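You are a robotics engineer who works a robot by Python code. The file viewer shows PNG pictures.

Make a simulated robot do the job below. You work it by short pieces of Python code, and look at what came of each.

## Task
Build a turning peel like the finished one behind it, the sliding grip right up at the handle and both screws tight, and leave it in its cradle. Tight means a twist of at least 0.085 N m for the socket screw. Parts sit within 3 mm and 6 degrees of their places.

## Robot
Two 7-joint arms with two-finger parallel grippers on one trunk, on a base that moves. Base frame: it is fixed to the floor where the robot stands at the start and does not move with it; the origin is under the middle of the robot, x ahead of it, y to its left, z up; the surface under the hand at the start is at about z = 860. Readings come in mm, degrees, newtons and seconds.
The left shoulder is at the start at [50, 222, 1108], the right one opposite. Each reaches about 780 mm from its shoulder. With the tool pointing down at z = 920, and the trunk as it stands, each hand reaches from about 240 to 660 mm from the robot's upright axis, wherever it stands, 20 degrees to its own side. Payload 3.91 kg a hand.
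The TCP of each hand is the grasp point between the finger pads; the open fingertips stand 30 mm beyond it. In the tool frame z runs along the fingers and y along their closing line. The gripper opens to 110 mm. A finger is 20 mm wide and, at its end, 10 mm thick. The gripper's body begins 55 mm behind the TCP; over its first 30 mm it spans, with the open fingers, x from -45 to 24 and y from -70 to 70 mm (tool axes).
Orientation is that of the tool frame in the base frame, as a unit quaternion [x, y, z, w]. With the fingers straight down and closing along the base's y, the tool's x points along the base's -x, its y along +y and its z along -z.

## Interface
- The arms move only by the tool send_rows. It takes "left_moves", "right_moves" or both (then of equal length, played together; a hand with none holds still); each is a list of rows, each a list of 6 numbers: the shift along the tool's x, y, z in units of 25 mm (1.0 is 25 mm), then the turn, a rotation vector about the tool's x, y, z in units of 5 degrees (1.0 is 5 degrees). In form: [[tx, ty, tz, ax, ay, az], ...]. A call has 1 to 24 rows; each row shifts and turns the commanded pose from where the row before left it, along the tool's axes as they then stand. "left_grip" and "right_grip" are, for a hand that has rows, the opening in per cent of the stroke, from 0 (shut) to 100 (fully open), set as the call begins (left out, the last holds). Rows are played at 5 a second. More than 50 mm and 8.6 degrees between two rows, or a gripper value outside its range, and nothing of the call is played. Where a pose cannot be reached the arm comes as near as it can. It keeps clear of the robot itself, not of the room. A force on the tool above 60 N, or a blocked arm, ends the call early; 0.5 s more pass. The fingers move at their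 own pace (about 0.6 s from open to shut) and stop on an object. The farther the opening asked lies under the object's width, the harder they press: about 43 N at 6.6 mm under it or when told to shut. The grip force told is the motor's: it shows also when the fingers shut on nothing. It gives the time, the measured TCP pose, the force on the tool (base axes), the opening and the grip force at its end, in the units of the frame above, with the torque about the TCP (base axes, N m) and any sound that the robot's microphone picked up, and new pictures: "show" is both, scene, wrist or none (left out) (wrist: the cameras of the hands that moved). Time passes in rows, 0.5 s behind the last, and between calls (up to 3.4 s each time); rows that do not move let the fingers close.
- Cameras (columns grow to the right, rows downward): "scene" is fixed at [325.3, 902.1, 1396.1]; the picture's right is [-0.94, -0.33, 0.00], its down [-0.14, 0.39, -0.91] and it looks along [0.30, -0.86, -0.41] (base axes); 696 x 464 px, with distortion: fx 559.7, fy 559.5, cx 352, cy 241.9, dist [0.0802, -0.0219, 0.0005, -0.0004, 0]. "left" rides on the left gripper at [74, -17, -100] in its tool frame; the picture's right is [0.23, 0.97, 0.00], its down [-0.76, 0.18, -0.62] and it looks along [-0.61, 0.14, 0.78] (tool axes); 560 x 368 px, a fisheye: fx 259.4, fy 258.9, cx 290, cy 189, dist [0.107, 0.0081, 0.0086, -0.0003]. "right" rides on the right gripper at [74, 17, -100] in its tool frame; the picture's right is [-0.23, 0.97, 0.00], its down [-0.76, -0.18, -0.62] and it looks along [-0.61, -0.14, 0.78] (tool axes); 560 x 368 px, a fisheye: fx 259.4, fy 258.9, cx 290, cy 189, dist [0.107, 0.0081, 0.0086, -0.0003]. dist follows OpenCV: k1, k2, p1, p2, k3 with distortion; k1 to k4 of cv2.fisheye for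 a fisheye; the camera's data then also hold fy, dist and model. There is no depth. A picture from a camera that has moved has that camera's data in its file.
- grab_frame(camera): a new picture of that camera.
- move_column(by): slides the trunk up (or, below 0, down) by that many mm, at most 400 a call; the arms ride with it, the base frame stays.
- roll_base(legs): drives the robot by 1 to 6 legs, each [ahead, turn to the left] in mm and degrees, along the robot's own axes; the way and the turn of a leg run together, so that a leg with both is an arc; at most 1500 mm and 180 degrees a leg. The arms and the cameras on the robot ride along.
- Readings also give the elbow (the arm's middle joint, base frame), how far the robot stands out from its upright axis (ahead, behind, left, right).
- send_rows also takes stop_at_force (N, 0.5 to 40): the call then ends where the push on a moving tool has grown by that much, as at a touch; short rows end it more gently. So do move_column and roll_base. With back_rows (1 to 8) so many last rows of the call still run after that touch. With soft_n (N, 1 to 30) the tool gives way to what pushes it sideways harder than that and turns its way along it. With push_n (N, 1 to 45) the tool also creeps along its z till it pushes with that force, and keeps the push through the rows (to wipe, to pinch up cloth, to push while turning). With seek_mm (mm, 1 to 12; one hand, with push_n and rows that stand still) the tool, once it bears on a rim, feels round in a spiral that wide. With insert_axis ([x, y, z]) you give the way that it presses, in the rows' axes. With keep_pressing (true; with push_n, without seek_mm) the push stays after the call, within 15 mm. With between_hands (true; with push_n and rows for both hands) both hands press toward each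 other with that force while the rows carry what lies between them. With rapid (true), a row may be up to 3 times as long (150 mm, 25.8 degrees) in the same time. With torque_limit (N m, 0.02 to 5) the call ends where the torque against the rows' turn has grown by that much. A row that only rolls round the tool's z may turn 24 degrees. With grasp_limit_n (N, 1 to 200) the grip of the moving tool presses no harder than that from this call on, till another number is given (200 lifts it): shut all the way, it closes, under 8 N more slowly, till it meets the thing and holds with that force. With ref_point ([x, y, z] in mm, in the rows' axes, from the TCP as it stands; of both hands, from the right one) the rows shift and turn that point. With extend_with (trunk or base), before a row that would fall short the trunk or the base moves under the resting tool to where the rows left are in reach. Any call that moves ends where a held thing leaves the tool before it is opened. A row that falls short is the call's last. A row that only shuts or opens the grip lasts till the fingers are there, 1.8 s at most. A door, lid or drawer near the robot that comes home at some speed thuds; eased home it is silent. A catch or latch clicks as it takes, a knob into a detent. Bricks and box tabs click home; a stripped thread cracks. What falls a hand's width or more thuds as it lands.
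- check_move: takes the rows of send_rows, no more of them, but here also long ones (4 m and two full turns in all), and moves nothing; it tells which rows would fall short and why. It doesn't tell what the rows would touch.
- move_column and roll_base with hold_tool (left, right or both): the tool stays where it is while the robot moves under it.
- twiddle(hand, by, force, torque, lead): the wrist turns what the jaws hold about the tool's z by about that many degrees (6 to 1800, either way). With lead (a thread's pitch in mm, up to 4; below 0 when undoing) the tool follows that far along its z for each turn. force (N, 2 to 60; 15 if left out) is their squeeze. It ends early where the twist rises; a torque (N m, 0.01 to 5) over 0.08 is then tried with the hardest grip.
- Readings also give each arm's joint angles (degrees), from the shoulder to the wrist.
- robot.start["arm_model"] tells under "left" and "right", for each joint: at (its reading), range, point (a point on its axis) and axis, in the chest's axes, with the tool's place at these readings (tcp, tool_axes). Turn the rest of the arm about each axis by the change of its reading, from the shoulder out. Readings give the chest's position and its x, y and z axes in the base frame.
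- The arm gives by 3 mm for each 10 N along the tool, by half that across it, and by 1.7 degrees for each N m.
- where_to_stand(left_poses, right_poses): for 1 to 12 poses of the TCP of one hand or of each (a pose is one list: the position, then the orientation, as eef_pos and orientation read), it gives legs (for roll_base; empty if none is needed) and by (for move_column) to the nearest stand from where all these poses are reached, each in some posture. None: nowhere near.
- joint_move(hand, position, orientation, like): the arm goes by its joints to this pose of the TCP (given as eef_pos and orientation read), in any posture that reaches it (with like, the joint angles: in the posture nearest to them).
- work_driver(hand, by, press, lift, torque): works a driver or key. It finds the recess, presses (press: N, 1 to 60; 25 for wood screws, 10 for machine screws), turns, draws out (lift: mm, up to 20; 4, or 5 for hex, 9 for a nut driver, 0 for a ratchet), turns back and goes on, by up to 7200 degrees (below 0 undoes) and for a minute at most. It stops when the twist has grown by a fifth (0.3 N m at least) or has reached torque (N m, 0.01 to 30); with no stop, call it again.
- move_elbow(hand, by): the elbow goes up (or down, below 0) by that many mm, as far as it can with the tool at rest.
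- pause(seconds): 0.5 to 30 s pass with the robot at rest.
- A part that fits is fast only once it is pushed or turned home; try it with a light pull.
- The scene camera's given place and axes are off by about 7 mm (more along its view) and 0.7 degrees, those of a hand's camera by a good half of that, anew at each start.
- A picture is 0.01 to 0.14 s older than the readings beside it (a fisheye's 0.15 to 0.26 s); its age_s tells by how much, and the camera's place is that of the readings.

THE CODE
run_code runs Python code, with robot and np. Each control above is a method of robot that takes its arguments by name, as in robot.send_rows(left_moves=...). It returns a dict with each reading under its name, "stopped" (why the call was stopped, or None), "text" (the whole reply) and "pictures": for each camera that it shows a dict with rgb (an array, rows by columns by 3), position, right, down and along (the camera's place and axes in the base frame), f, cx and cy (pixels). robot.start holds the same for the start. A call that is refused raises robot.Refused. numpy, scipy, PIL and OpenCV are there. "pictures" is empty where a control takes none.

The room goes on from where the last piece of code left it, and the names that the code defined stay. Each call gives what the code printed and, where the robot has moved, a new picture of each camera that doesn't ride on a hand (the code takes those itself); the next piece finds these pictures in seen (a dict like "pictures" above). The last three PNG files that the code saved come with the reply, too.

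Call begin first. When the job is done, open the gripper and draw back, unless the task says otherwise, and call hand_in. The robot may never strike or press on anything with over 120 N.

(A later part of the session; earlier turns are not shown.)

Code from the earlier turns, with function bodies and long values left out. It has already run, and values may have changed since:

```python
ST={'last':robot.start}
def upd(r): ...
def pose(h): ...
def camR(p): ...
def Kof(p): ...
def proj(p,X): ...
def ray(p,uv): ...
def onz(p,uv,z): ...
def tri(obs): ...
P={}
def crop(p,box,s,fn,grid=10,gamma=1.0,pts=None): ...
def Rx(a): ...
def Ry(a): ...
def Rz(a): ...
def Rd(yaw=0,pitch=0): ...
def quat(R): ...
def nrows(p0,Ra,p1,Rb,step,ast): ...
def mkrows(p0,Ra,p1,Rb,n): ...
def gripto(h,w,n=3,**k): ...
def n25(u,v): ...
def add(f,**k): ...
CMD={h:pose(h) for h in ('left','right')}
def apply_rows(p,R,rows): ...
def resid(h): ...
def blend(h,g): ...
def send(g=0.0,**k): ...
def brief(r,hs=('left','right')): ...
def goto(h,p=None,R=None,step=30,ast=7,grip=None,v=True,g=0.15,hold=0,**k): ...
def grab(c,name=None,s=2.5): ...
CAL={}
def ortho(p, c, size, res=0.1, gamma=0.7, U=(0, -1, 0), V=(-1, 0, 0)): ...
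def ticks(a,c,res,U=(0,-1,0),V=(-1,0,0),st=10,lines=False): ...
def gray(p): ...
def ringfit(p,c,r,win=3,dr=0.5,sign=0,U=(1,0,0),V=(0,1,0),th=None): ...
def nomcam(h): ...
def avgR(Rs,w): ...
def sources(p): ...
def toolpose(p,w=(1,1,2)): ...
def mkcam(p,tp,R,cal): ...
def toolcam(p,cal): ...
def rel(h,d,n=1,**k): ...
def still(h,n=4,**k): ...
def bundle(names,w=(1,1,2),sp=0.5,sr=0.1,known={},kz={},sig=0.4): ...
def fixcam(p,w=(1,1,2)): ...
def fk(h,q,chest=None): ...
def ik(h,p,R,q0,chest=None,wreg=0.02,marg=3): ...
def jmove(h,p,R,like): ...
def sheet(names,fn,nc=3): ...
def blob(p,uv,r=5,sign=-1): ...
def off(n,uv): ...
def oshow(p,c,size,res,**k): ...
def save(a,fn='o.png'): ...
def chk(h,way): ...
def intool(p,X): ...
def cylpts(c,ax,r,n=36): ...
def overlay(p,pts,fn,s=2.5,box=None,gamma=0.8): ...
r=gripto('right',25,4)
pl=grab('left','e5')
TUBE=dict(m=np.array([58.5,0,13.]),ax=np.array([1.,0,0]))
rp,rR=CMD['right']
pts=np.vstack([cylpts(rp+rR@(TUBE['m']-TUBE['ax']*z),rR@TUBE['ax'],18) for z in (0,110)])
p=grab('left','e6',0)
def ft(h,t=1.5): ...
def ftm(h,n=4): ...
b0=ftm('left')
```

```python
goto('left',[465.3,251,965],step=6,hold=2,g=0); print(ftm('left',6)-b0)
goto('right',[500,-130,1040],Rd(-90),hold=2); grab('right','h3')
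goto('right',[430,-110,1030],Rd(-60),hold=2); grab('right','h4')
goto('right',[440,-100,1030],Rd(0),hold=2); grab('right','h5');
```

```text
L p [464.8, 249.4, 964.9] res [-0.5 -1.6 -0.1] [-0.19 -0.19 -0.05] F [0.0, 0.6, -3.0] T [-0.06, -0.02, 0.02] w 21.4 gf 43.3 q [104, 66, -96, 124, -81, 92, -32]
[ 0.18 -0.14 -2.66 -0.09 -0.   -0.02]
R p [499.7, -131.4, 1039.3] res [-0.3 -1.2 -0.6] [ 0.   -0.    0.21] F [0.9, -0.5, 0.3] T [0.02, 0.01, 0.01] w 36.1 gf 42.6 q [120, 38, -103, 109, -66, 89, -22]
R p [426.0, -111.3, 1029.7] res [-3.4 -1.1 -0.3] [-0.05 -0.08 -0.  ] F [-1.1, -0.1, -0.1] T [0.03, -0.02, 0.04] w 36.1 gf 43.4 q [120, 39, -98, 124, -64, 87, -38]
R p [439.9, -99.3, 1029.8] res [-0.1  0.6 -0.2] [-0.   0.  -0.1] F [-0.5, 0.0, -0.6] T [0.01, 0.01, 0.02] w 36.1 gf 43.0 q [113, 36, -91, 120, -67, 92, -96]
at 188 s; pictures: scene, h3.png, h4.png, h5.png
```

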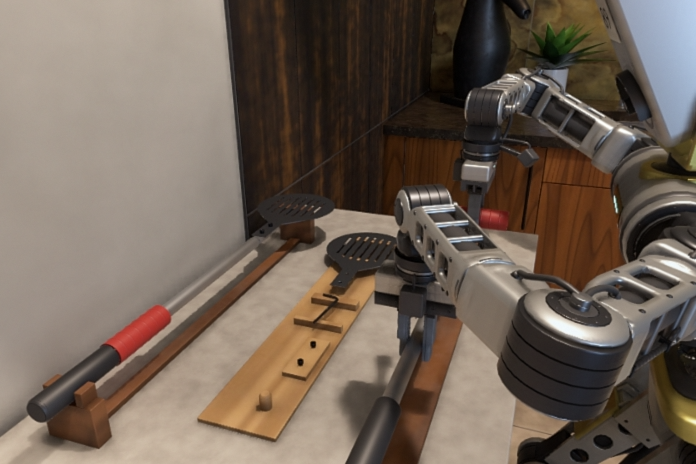

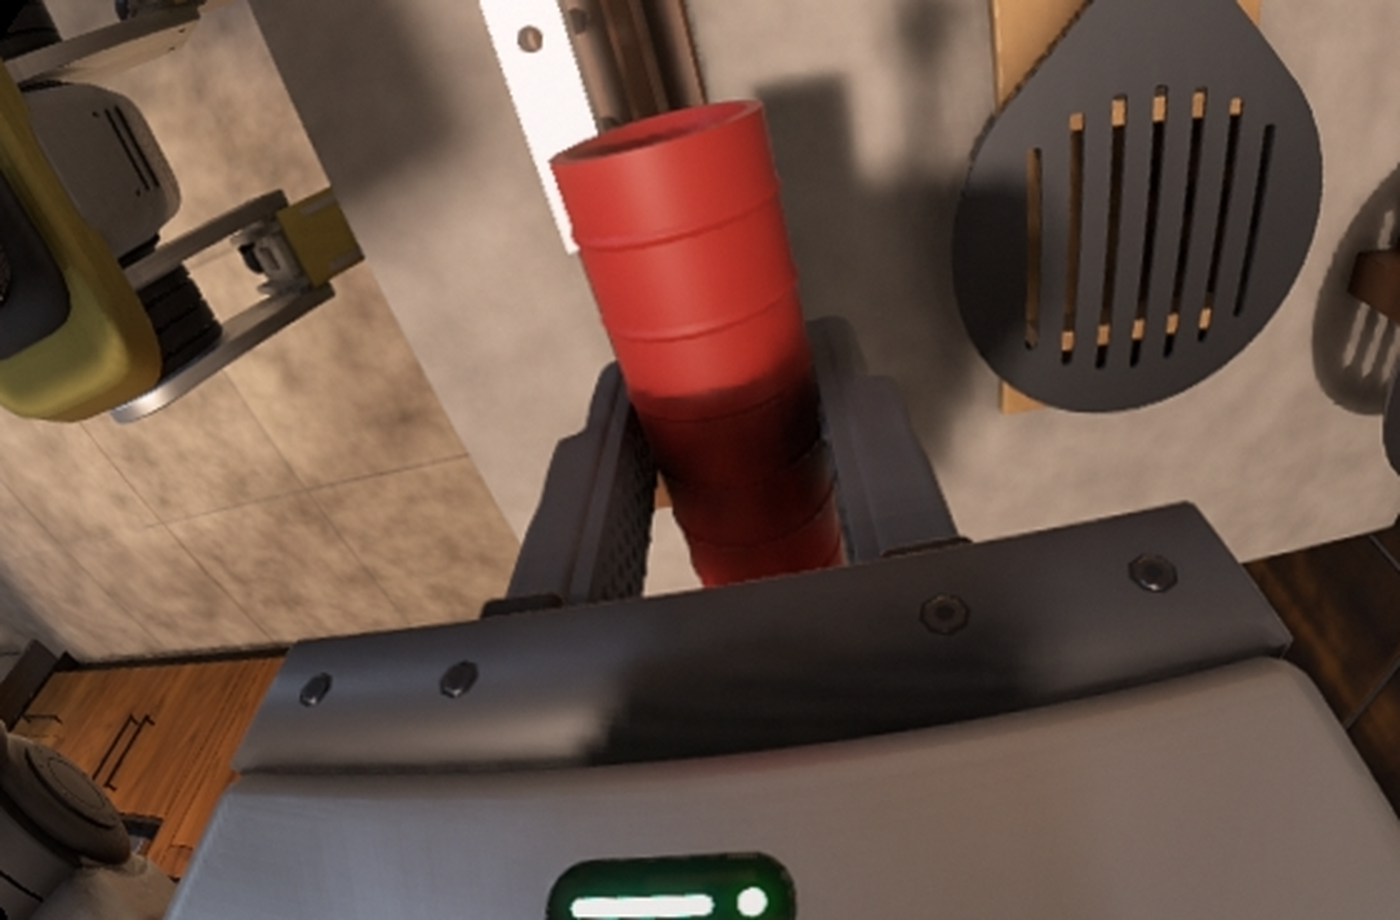

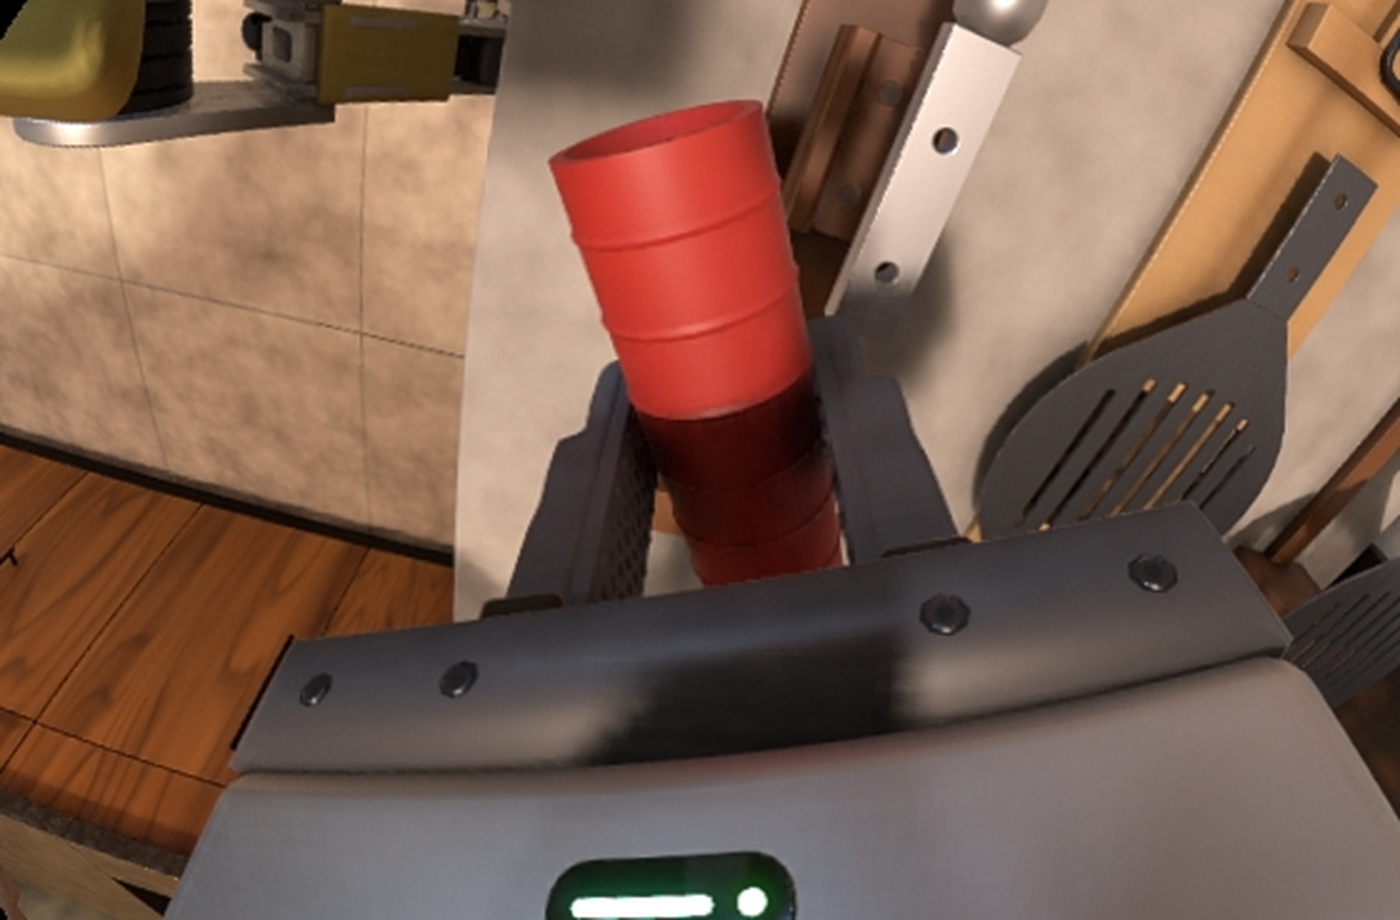

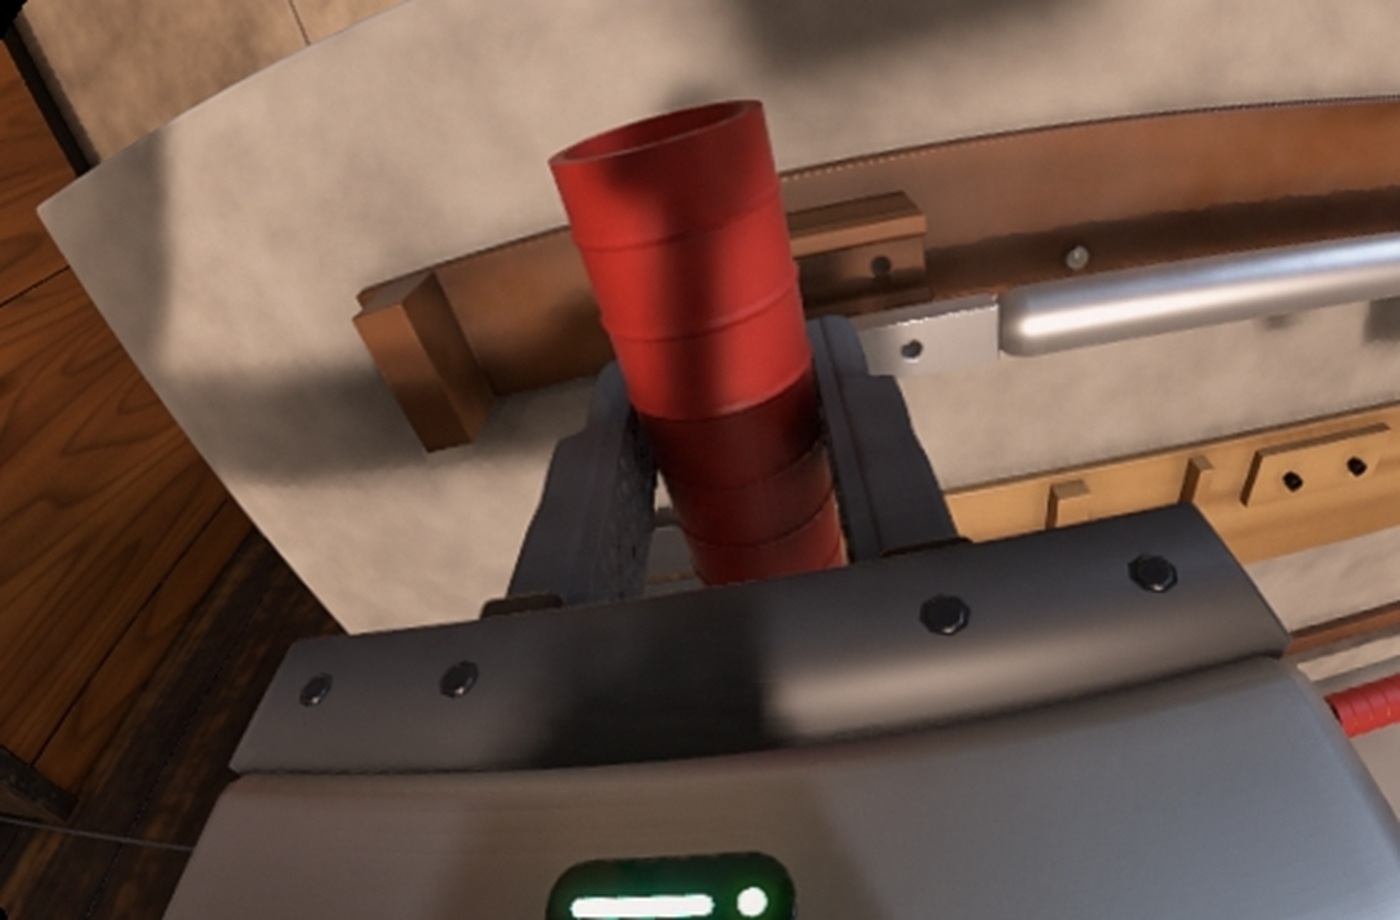

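```python
Bq,e=tri([(P['h3'],n25(530,39)),(P['h4'],n25(945,140)),(P['h5'],n25(911,349))]); print(Bq,e)
print(onz(P['h4'],n25(887,272),Bq[2]),onz(P['h3'],n25(568,254),Bq[2]))
print(tri([(P['h4'],n25(952,24)),(P['h5'],n25(998,304))]),tri([(P['h4'],n25(1021,56)),(P['h5'],n25(998,360))]))
print('saddle hole',tri([(P['h4'],n25(889,93)),(P['h5'],n25(881,267))]))
goto('right',[440,-160,1030],Rd(-30)); goto('right',[465,-200,1010],Rd(-90)); goto('right',[465,-178,972],Rd(-90),step=12,hold=3,g=0.25); grab('right','h6'); grab('left','e8',0);
```

```text
[466.46 -48.85 960.57] [[0.4, -0.1], [-1.0, 0.1], [0.6, 0.4]]
[467.41 -87.29 960.57] [ 456.68 -107.59  960.57]
(array([456.99, -21.62, 959.21]), [[-0.2, -0.4], [-0.2, 0.3]]) (array([476.75, -21.51, 958.94]), [[-0.3, -0.6], [-0.3, 0.5]])
saddle hole (array([465.91, -44.7 , 893.01]), [[0.1, 0.2], [0.1, -0.2]])
R p [440.2, -160.7, 1029.1] res [ 0.2 -0.6 -0.8] [ 0.19 -0.05 -0.11] F [-0.7, -1.1, 0.3] T [0.02, -0.01, 0.03] w 36.1 gf 43.4 q [116, 49, -95, 124, -68, 92, -75]
R p [464.8, -198.7, 1010.1] res [-0.2  1.1  0.1] [ 0.21  0.21 -0.07] F [0.2, -0.5, -0.1] T [-0.06, 0.06, 0.01] w 36.1 gf 43.4 q [119, 54, -104, 122, -71, 90, -25]
R p [467.5, -178.6, 972.8] res [ 1.9 -0.5  0.6] [ 0.12 -0.    0.12] F [-0.2, -0.4, 0.2] T [0.04, 0.0, -0.03] w 36.1 gf 43.5 q [114, 51, -105, 123, -76, 85, -20]
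at 193 s; pictures: scene, h6.png
```

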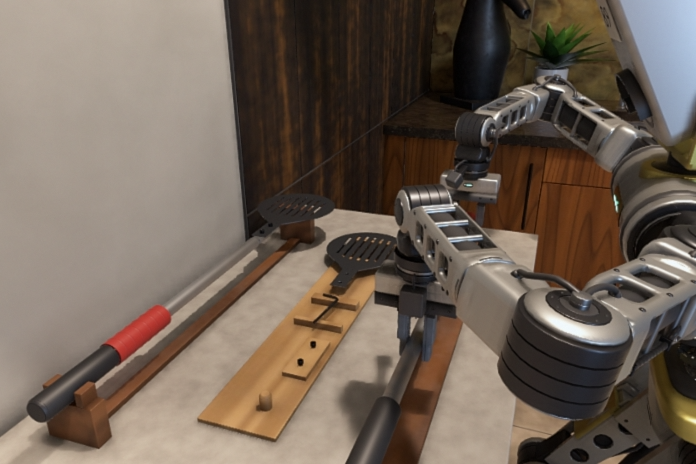

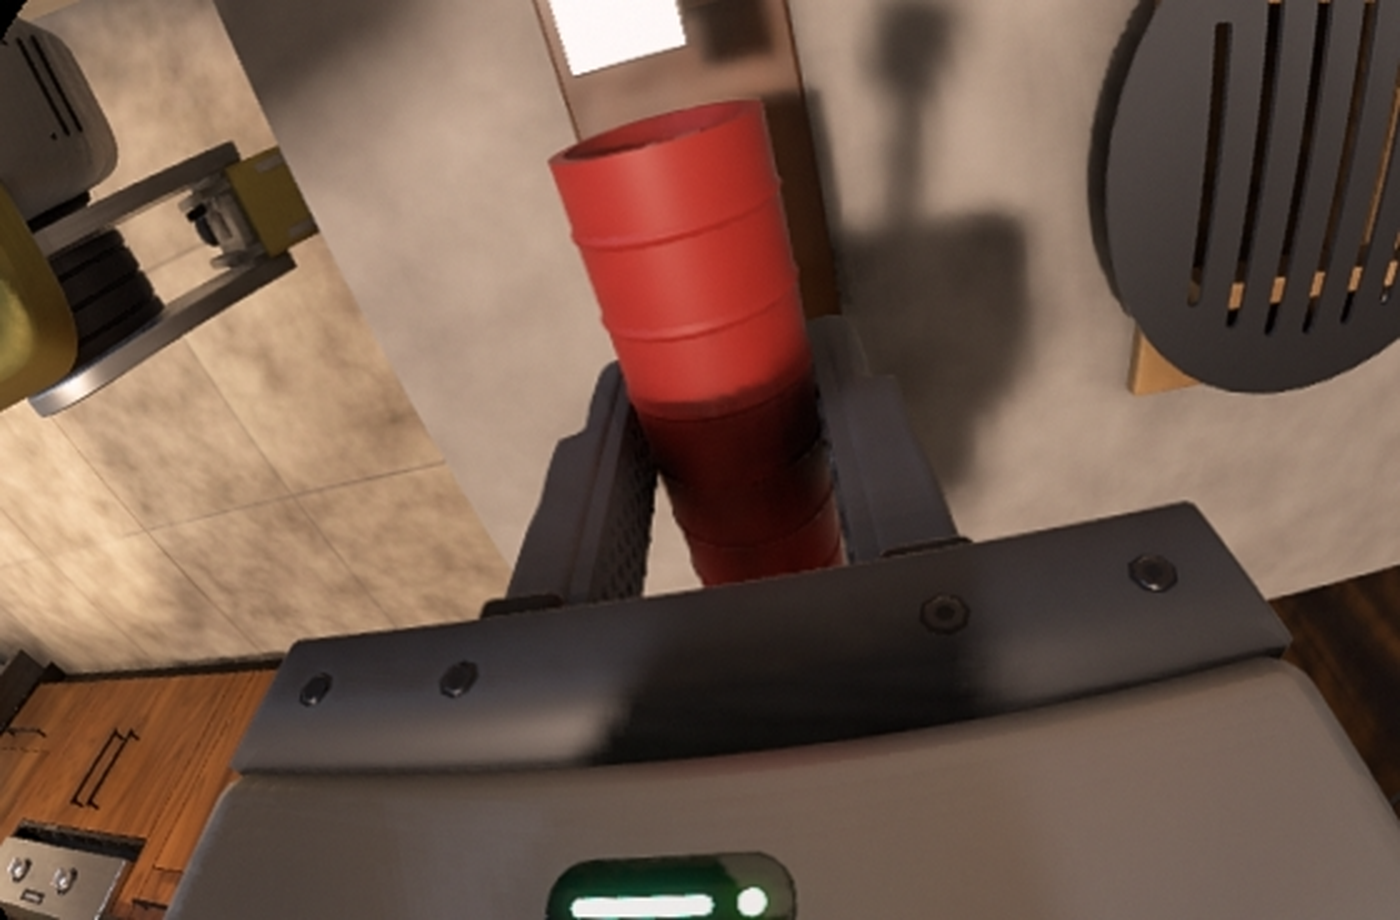

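```python
def ori(p,c,size,res,U,V,**k): return oshow(p,c,size,res,U=U,V=V,**k)
a=[ori(P[n],(455.1,-60,900),(130,30),0.1,(0,-1,0),(0,0,-1),gamma=0.5,st=5) for n in ('c1','c13')]+[ori(P[n],(474.9,-60,900),(130,30),0.1,(0,-1,0),(0,0,-1),gamma=0.5,st=5) for n in ('c9','c7')]
save(np.vstack(a),'a.png')
a=[oshow(P[n],(465,-10,901),(50,50),0.125,st=5,gamma=0.6) for n in ('c1','c9','c5')]
b=[oshow(P[n],(466,0,954),(50,50),0.125,st=5,gamma=0.6) for n in ('h5','h4','h3')]
save(np.vstack([np.hstack(a),np.hstack(b)]),'b.png')
p=P['h6']; tc=toolcam(p,CAL['right'])
for z in (5,8,10,12,14): 
    u=onz(tc,n25(573,76),z); v=onz(tc,n25(686,45),z); print(z,u,v,np.linalg.norm(u-v))
print(p['tp'][0])
```

```text
5 [71.53 -8.73  5.  ] [71.47  9.12  5.  ] 17.85056662555341
8 [71.46 -9.42  8.  ] [71.4   8.93  8.  ] 18.347500817084548
10 [71.41 -9.87 10.  ] [71.35  8.8  10.  ] 18.6787902781053
12 [ 71.36 -10.33  12.  ] [71.31  8.68 12.  ] 19.010079739126056
14 [ 71.32 -10.79  14.  ] [71.26  8.55 14.  ] 19.34136920014682
[ 466.36 -178.43  972.8 ]
at 193 s; pictures: a.png, b.png
```

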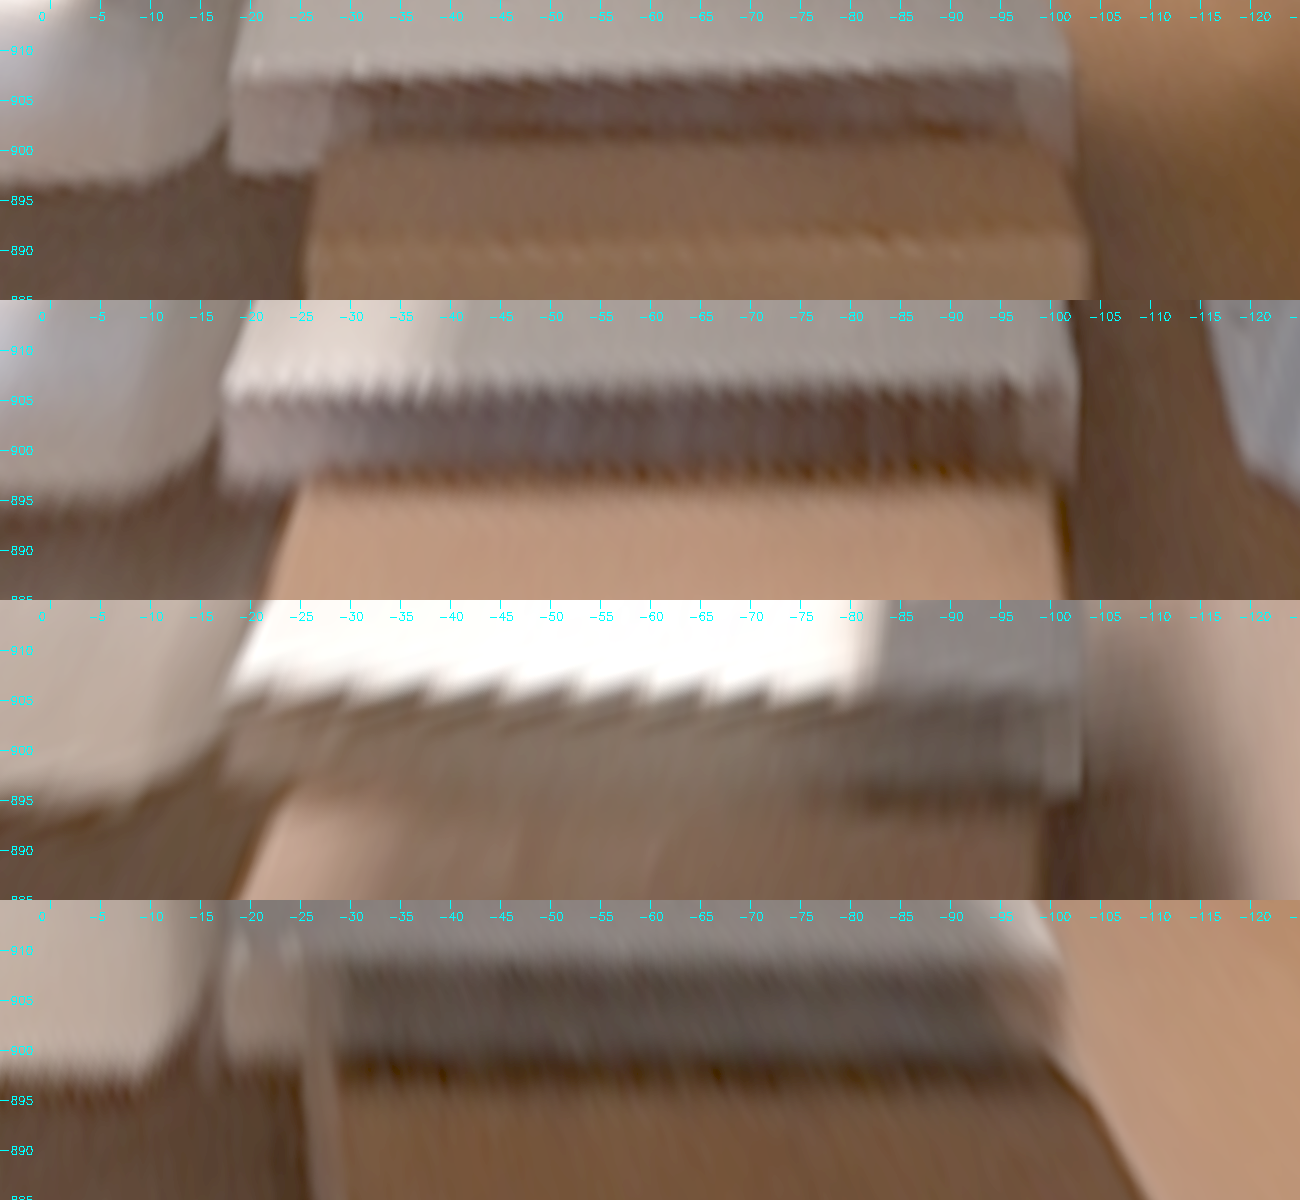

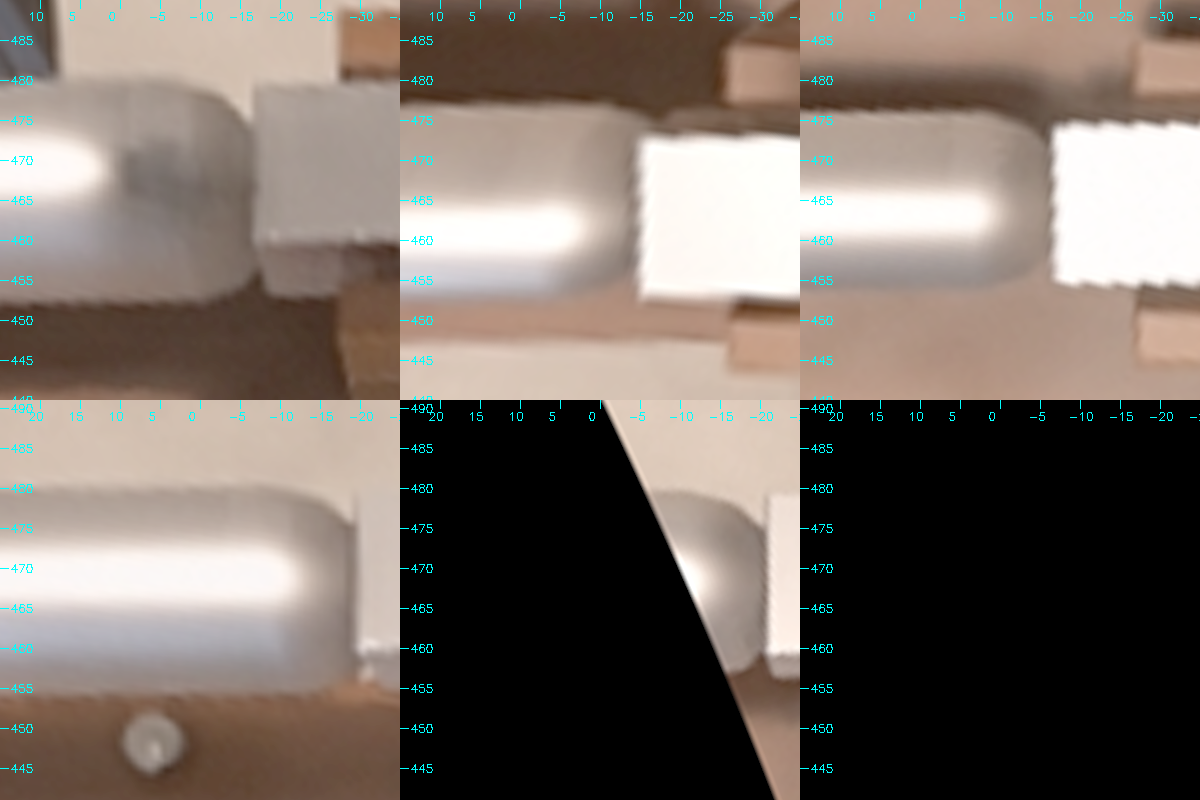

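```python
def both():
    r=ST['last']; return 'R F%s T%s | L F%s T%s'%(np.round(np.array(r['right_force'])-bR[:3],1),np.round(np.array(r['right_ft_torque'])-bR[3:],2),np.round(np.array(r['left_force'])-bL[:3],1),np.round(np.array(r['left_ft_torque'])-bL[3:],2))
goto('right',CMD['right'][0]+[-0.8,7,-5],step=4,hold=3,g=0); p=grab('right','h7')
bR=ftm('right'); bL=ftm('left')
for i in range(8):
    r=goto('right',CMD['right'][0]+[0,3,0],hold=3,g=0,v=False); print(CMD['right'][0],r['right_eef_pos'],both())
    if abs(r['right_force'][1]-bR[1])>3: break
grab('right','h8');
```

```text
R p [465.0, -171.9, 967.1] res [ 0.2 -0.8 -0.1] [ 0.12  0.   -0.04] F [-0.9, 0.2, 0.0] T [-0.01, -0.03, -0.01] w 36.1 gf 43.1 q [113, 50, -105, 123, -76, 84, -19]
[ 464.83 -168.15  967.2 ] [465.9, -169.6, 966.8] R F[-0.6 -0.4 -1.4] T[ 0.   -0.03 -0.01] | L F[-0.3 -0.3 -0.2] T[ 0.01 -0.    0.  ]
[ 464.83 -165.15  967.2 ] [464.6, -165.9, 967.5] R F[ 0.4  0.2 -1. ] T[ 0.05 -0.04 -0.03] | L F[-0.6  0.3  0.2] T[0.03 0.02 0.04]
[ 464.83 -162.15  967.2 ] [464.0, -163.1, 967.3] R F[ 0.6 -1.3 -0.2] T[ 0.03 -0.    0.  ] | L F[ 0.1 -0.1 -0.1] T[ 0.15 -0.02 -0.09]
[ 464.83 -159.15  967.2 ] [465.1, -159.8, 966.9] R F[-0.2 -0.7 -0.6] T[ 0.04 -0.   -0.04] | L F[-1.1  0.2 -0.8] T[ 0.11  0.02 -0.12]
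[ 464.83 -156.15  967.2 ] [464.7, -156.2, 965.8] R F[ 0.6  0.6 -0.2] T[ 0.03 -0.02  0.  ] | L F[-1.  -0.2 -0.5] T[ 0.11  0.02 -0.15]
[ 464.83 -153.15  967.2 ] [465.0, -154.2, 967.8] R F[ 0.   0.  -0.4] T[ 0.03 -0.04 -0.03] | L F[-0.6 -1.3  0. ] T[ 0.13 -0.02 -0.12]
[ 464.83 -150.15  967.2 ] [463.9, -150.8, 968.8] R F[ 1.1 -0.2 -0.4] T[ 0.07 -0.02  0.02] | L F[-0.3 -0.5 -0.8] T[ 0.08  0.03 -0.07]
[ 464.83 -147.15  967.2 ] [464.3, -146.8, 966.5] R F[ 0.4  0.7 -0.8] T[ 0.02 -0.   -0.01] | L F[-2.1 -0.6  0. ] T[ 0.09 -0.02 -0.11]
at 206 s; pictures: scene, h7.png, h8.png
```

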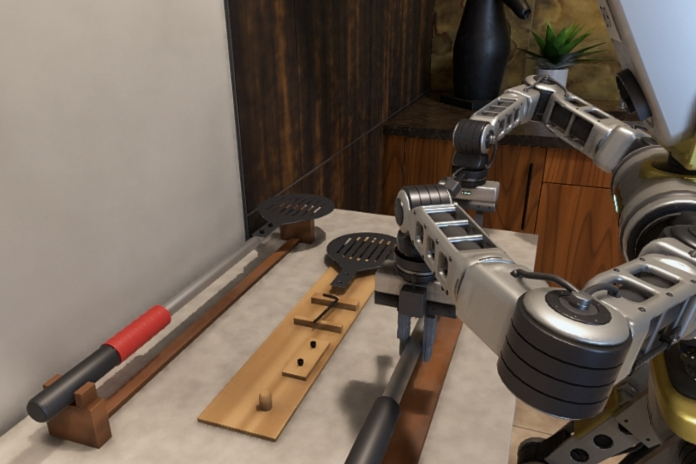

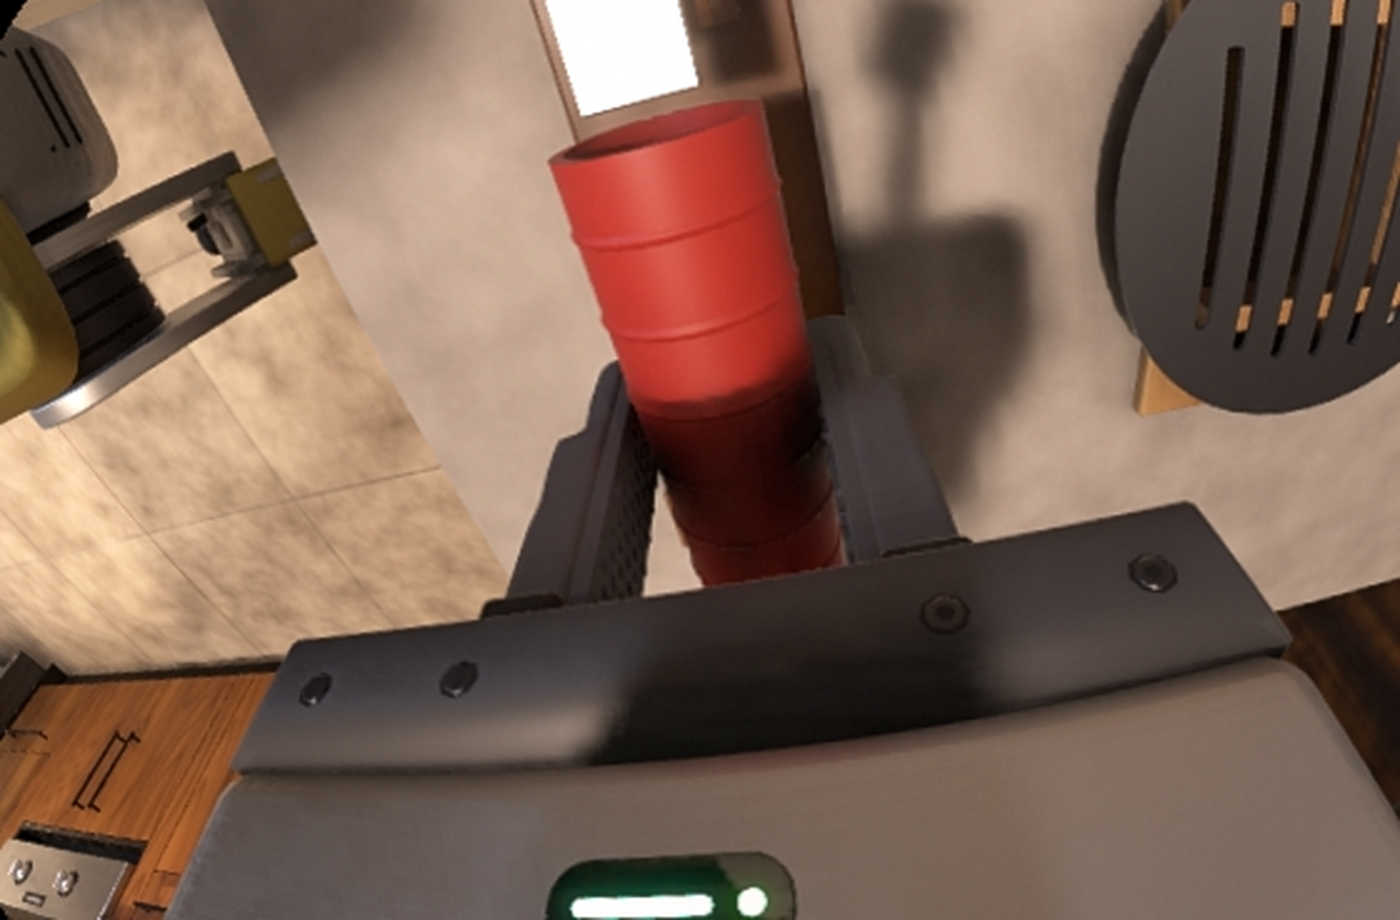

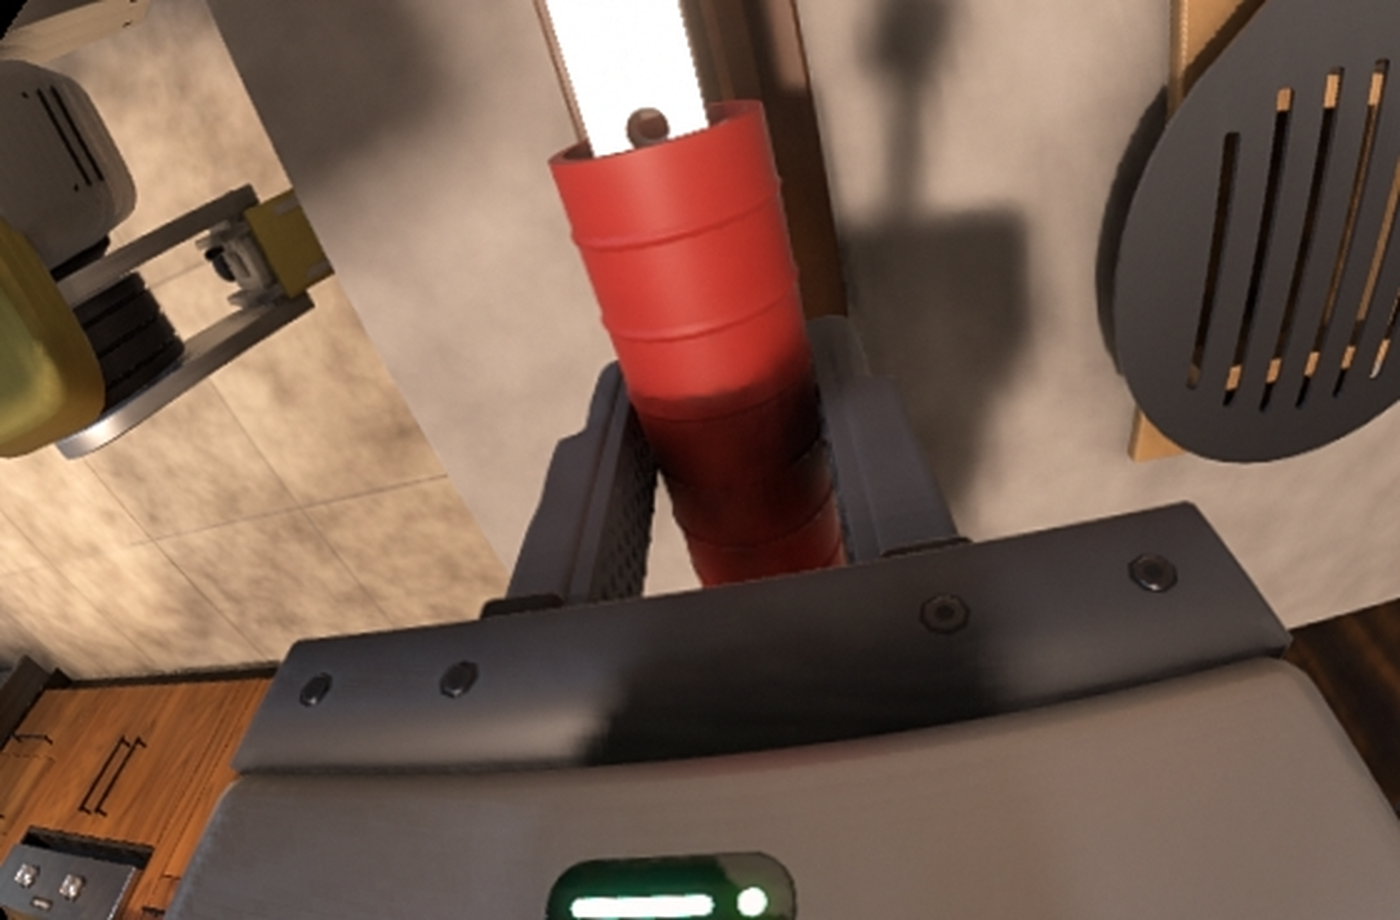

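```python
def feed(yend,dy=8):
    while CMD['right'][0][1]<yend-0.1:
        r=ST['last']; T=np.array(r['left_ft_torque'])-bL[3:]
        c=np.clip([-T[2]*4,T[0]*4],-0.8,0.8)
        r=goto('right',CMD['right'][0]+[c[0],min(dy,yend-CMD['right'][0][1]),c[1]],step=4,hold=2,g=0,v=False); print(CMD['right'][0],both())
        if r['stopped'] or abs(r['right_force'][1]-bR[1])>8 or np.abs(np.array(r['left_ft_torque'])-bL[3:]).max()>0.5: print('halt'); break
feed(-20); grab('right','h9');
```

```text
[ 465.27 -139.15  967.55] R F[-0.5  0.9 -1. ] T[ 0.03 -0.   -0.02] | L F[-0.8  0.3 -0.6] T[ 0.03  0.02 -0.04]
[ 465.43 -131.15  967.66] R F[ 0.1 -0.6 -0.4] T[ 0.   -0.03  0.01] | L F[-0.3  0.2  0.1] T[ 0.01  0.   -0.01]
[ 465.47 -123.15  967.69] R F[-0.1 -0.2 -0.4] T[ 0.01 -0.    0.02] | L F[-0.6 -1.  -0.6] T[ 0.06  0.02 -0.02]
[ 465.54 -115.15  967.92] R F[-0.4 -0.3 -0.4] T[0.04 0.03 0.01] | L F[-0.6 -0.3  0.4] T[ 0.11 -0.    0.02]
[ 465.47 -107.15  968.35] R F[-0.2  0.2 -0.4] T[ 0.03 -0.01 -0.01] | L F[ 0.  -0.3  0.2] T[-0.02  0.   -0.01]
[465.5  -99.15 968.26] R F[-1.1  0.8 -1. ] T[0.02 0.01 0.02] | L F[ 0.  -0.1 -0.4] T[ 0.02  0.06 -0.02]
[465.58 -91.15 968.33] R F[ 0.5  0.  -1.2] T[ 0.   -0.    0.01] | L F[-0.3 -0.7 -0.1] T[ 0.02 -0.02  0.02]
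[465.5  -83.15 968.4 ] R F[ 0.6 -0.1 -0.8] T[ 0.02 -0.02 -0.01] | L F[-0.3  0.5 -0.2] T[ 0.11  0.03 -0.07]
[465.78 -75.15 968.83] R F[ 0.9 -0.2 -0.8] T[0.02 0.02 0.  ] | L F[-0.9 -0.3  0.9] T[ 0.09  0.02 -0.08]
[466.1  -67.15 969.18] R F[-1.  -0.1 -1.2] T[ 0.06 -0.02 -0.02] | L F[-0.7 -0.3  0.1] T[0.04 0.   0.  ]
[466.1  -59.15 969.33] R F[-0.2 -0.3 -1.2] T[ 0.02 -0.   -0.02] | L F[-1.9  0.1  0.2] T[0.07 0.02 0.  ]
[466.1  -51.15 969.6 ] R F[-1.  -0.2 -0.8] T[ 0.05 -0.03  0.  ] | L F[-0.7 -0.6 -0.2] T[ 0.09 -0.    0.02]
[466.03 -43.15 969.95] R F[-0.8  0.4 -1. ] T[-0.01 -0.   -0.04] | L F[-0.9 -0.6  0.2] T[-0.01  0.    0.03]
[465.9  -35.15 969.9 ] R F[-1.1 -0.2 -1. ] T[0.03 0.02 0.  ] | L F[-0.5  0.3  0.2] T[0.08 0.   0.02]
[465.83 -27.15 970.21] R F[-0.1 -0.4  0.2] T[ 0.04  0.01 -0.02] | L F[ 0.9 -1.9 -0.8] T[0.08 0.   0.  ]
[465.83 -20.   970.52] R F[-0.3  0.1 -0.6] T[0.02 0.02 0.02] | L F[-0.7  0.1  0.2] T[-0.01 -0.02  0.01]
at 224 s; pictures: scene, h9.png
```

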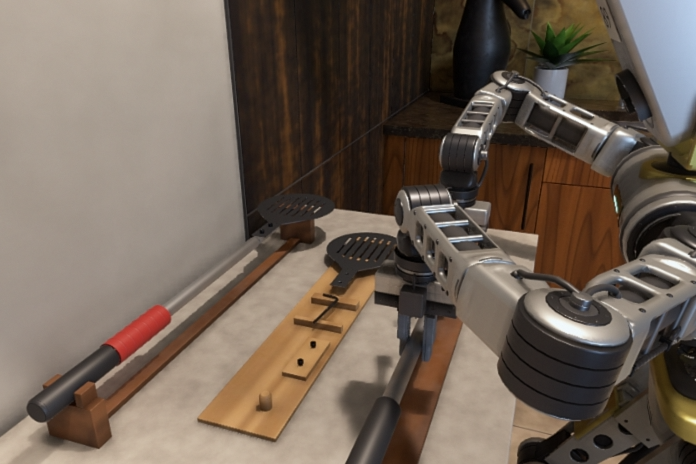

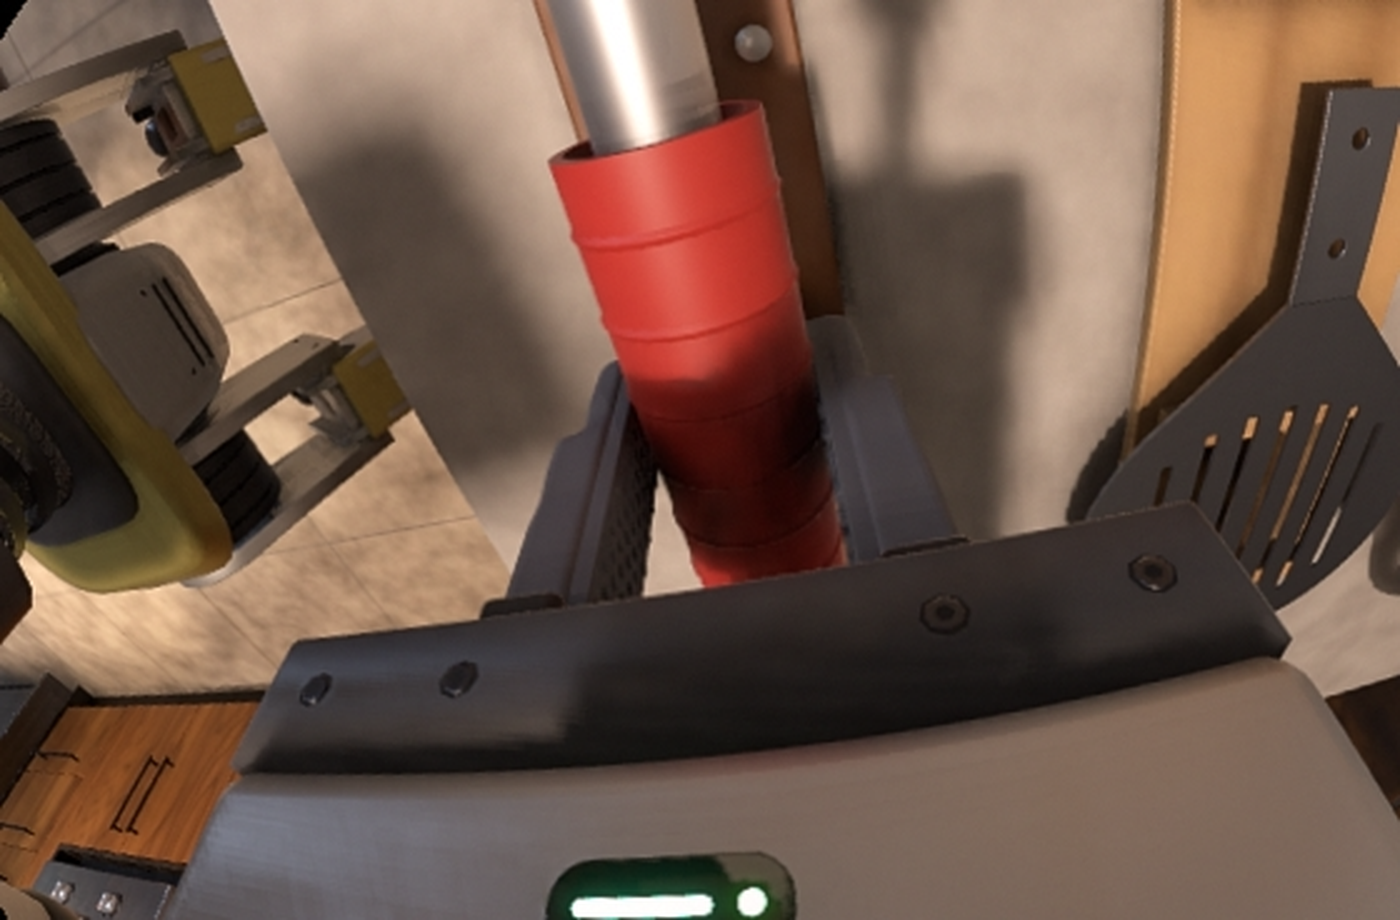

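```python
feed(44)
gripto('right',60,4); print(both())
goto('right',CMD['right'][0]+[0,-30,50],step=12,g=0); goto('right',[455,-60,1020],Rd(-70),hold=3); grab('right','h10'); print(ftm('left')-bL)
```

```text
[465.79 -12.   970.47] R F[ 0.   0.1 -0.1] T[0.07 0.01 0.  ] | L F[-0.2 -0.3 -0.4] T[0.04 0.   0.02]
[465.71  -4.   970.62] R F[-0.2 -0.6 -1.4] T[0.01 0.02 0.02] | L F[-0.4  0.1  0.1] T[0.05 0.02 0.02]
[465.63   4.   970.81] R F[-0.3 -0.6 -1.2] T[-0.02  0.03 -0.03] | L F[-1.  -0.1  0.4] T[-0.06 -0.   -0.03]
[465.75  12.   970.56] R F[ 0.5  0.4 -0.1] T[ 0.02  0.01 -0.03] | L F[-0.3  0.2 -0.5] T[-0.01  0.   -0.02]
[465.83  20.   970.51] R F[-0.7  0.1 -0.4] T[ 0.03 -0.    0.02] | L F[0.1 0.4 0.2] T[-0.    0.03  0.  ]
[465.83  28.   970.5 ] R F[ 0.2  0.3 -1. ] T[0.01 0.03 0.02] | L F[ 0.2  0.  -0.6] T[0.05 0.   0.  ]
[465.83  36.   970.69] R F[-0.4 -0.1 -0.6] T[ 0.    0.03 -0.02] | L F[-0.1  0.8  0.4] T[0.01 0.   0.  ]
[465.83  44.   970.72] R F[ 0.3  0.2 -0.6] T[ 0.04 -0.01  0.02] | L F[-1.2  0.   0.2] T[ 0.05 -0.02 -0.01]
R p [465.4, 46.3, 969.3] res [-0.4  2.3 -1.4] [ 0.12 -0.    0.12] F [-0.9, -0.8, -1.6] T [0.03, -0.01, 0.01] w 59.6 gf 0.0 q [110, 7, -100, 99, -71, 80, -1]
R F[-1.  -0.7 -2.2] T[ 0.05 -0.01  0.01] | L F[-0.7 -0.2 -1.3] T[0.11 0.   0.01]
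R p [464.3, 16.5, 1021.4] res [-1.5  2.5  0.7] [ 0.12 -0.    0.12] F [0.6, 0.6, -0.7] T [0.02, -0.02, 0.0] w 59.6 gf 0.1 q [114, 13, -96, 102, -67, 85, -4]
R p [454.0, -58.9, 1020.3] res [-0.8  0.9  0.3] [-0.03 -0.22  0.04] F [0.3, 0.5, 0.6] T [0.01, -0.01, 0.02] w 59.6 gf 0.0 q [114, 28, -94, 114, -68, 88, -25]
[-0.38 -0.35 -0.38  0.15  0.    0.  ]
at 238 s; pictures: scene, h10.png
```

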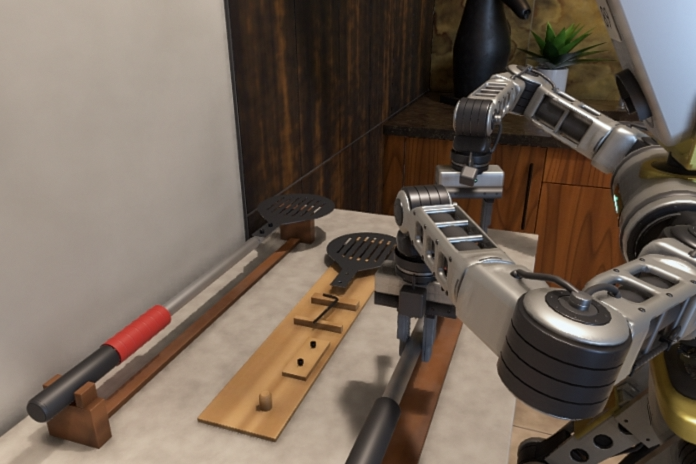

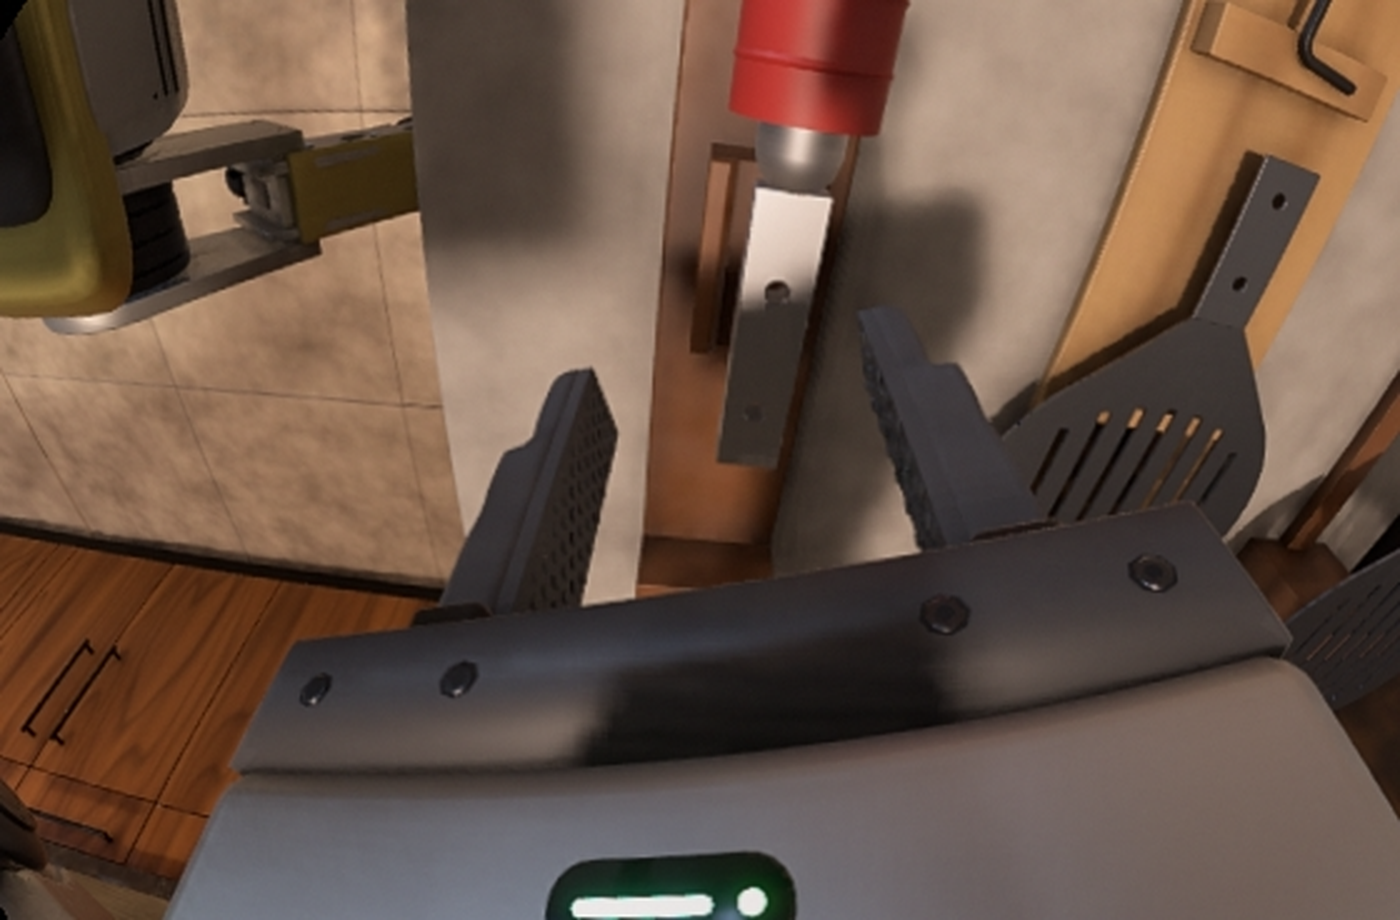

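```python
goto('left',[465.3,252,925],Rd(89.8),step=6,hold=3,g=0); print(ftm('left',3)-b0)
goto('right',[465,-75,1000],Rd(-90),hold=3); p=grab('right','h11')
save(np.vstack([oshow(p,(465,-55,z),(130,50),0.1,st=5) for z in (921,903)]))
```

```text
L p [464.5, 250.6, 926.8] res [-0.8 -1.4  1.8] [ 0.16 -0.   -0.29] F [-0.4, 0.2, -4.6] T [0.09, 0.01, -0.01] w 21.4 gf 43.0 q [100, 66, -99, 125, -87, 88, -32]
[ 0.15 -0.68 -3.17  0.06 -0.01 -0.01]
R p [465.5, -73.5, 998.4] res [ 0.4  1.3 -1.4] [ 0.07 -0.07 -0.14] F [-0.1, -0.9, 0.2] T [-0.01, -0.02, 0.0] w 59.6 gf 0.0 q [113, 30, -98, 115, -71, 85, -8]
at 243 s; pictures: scene, h11.png, o.png
```

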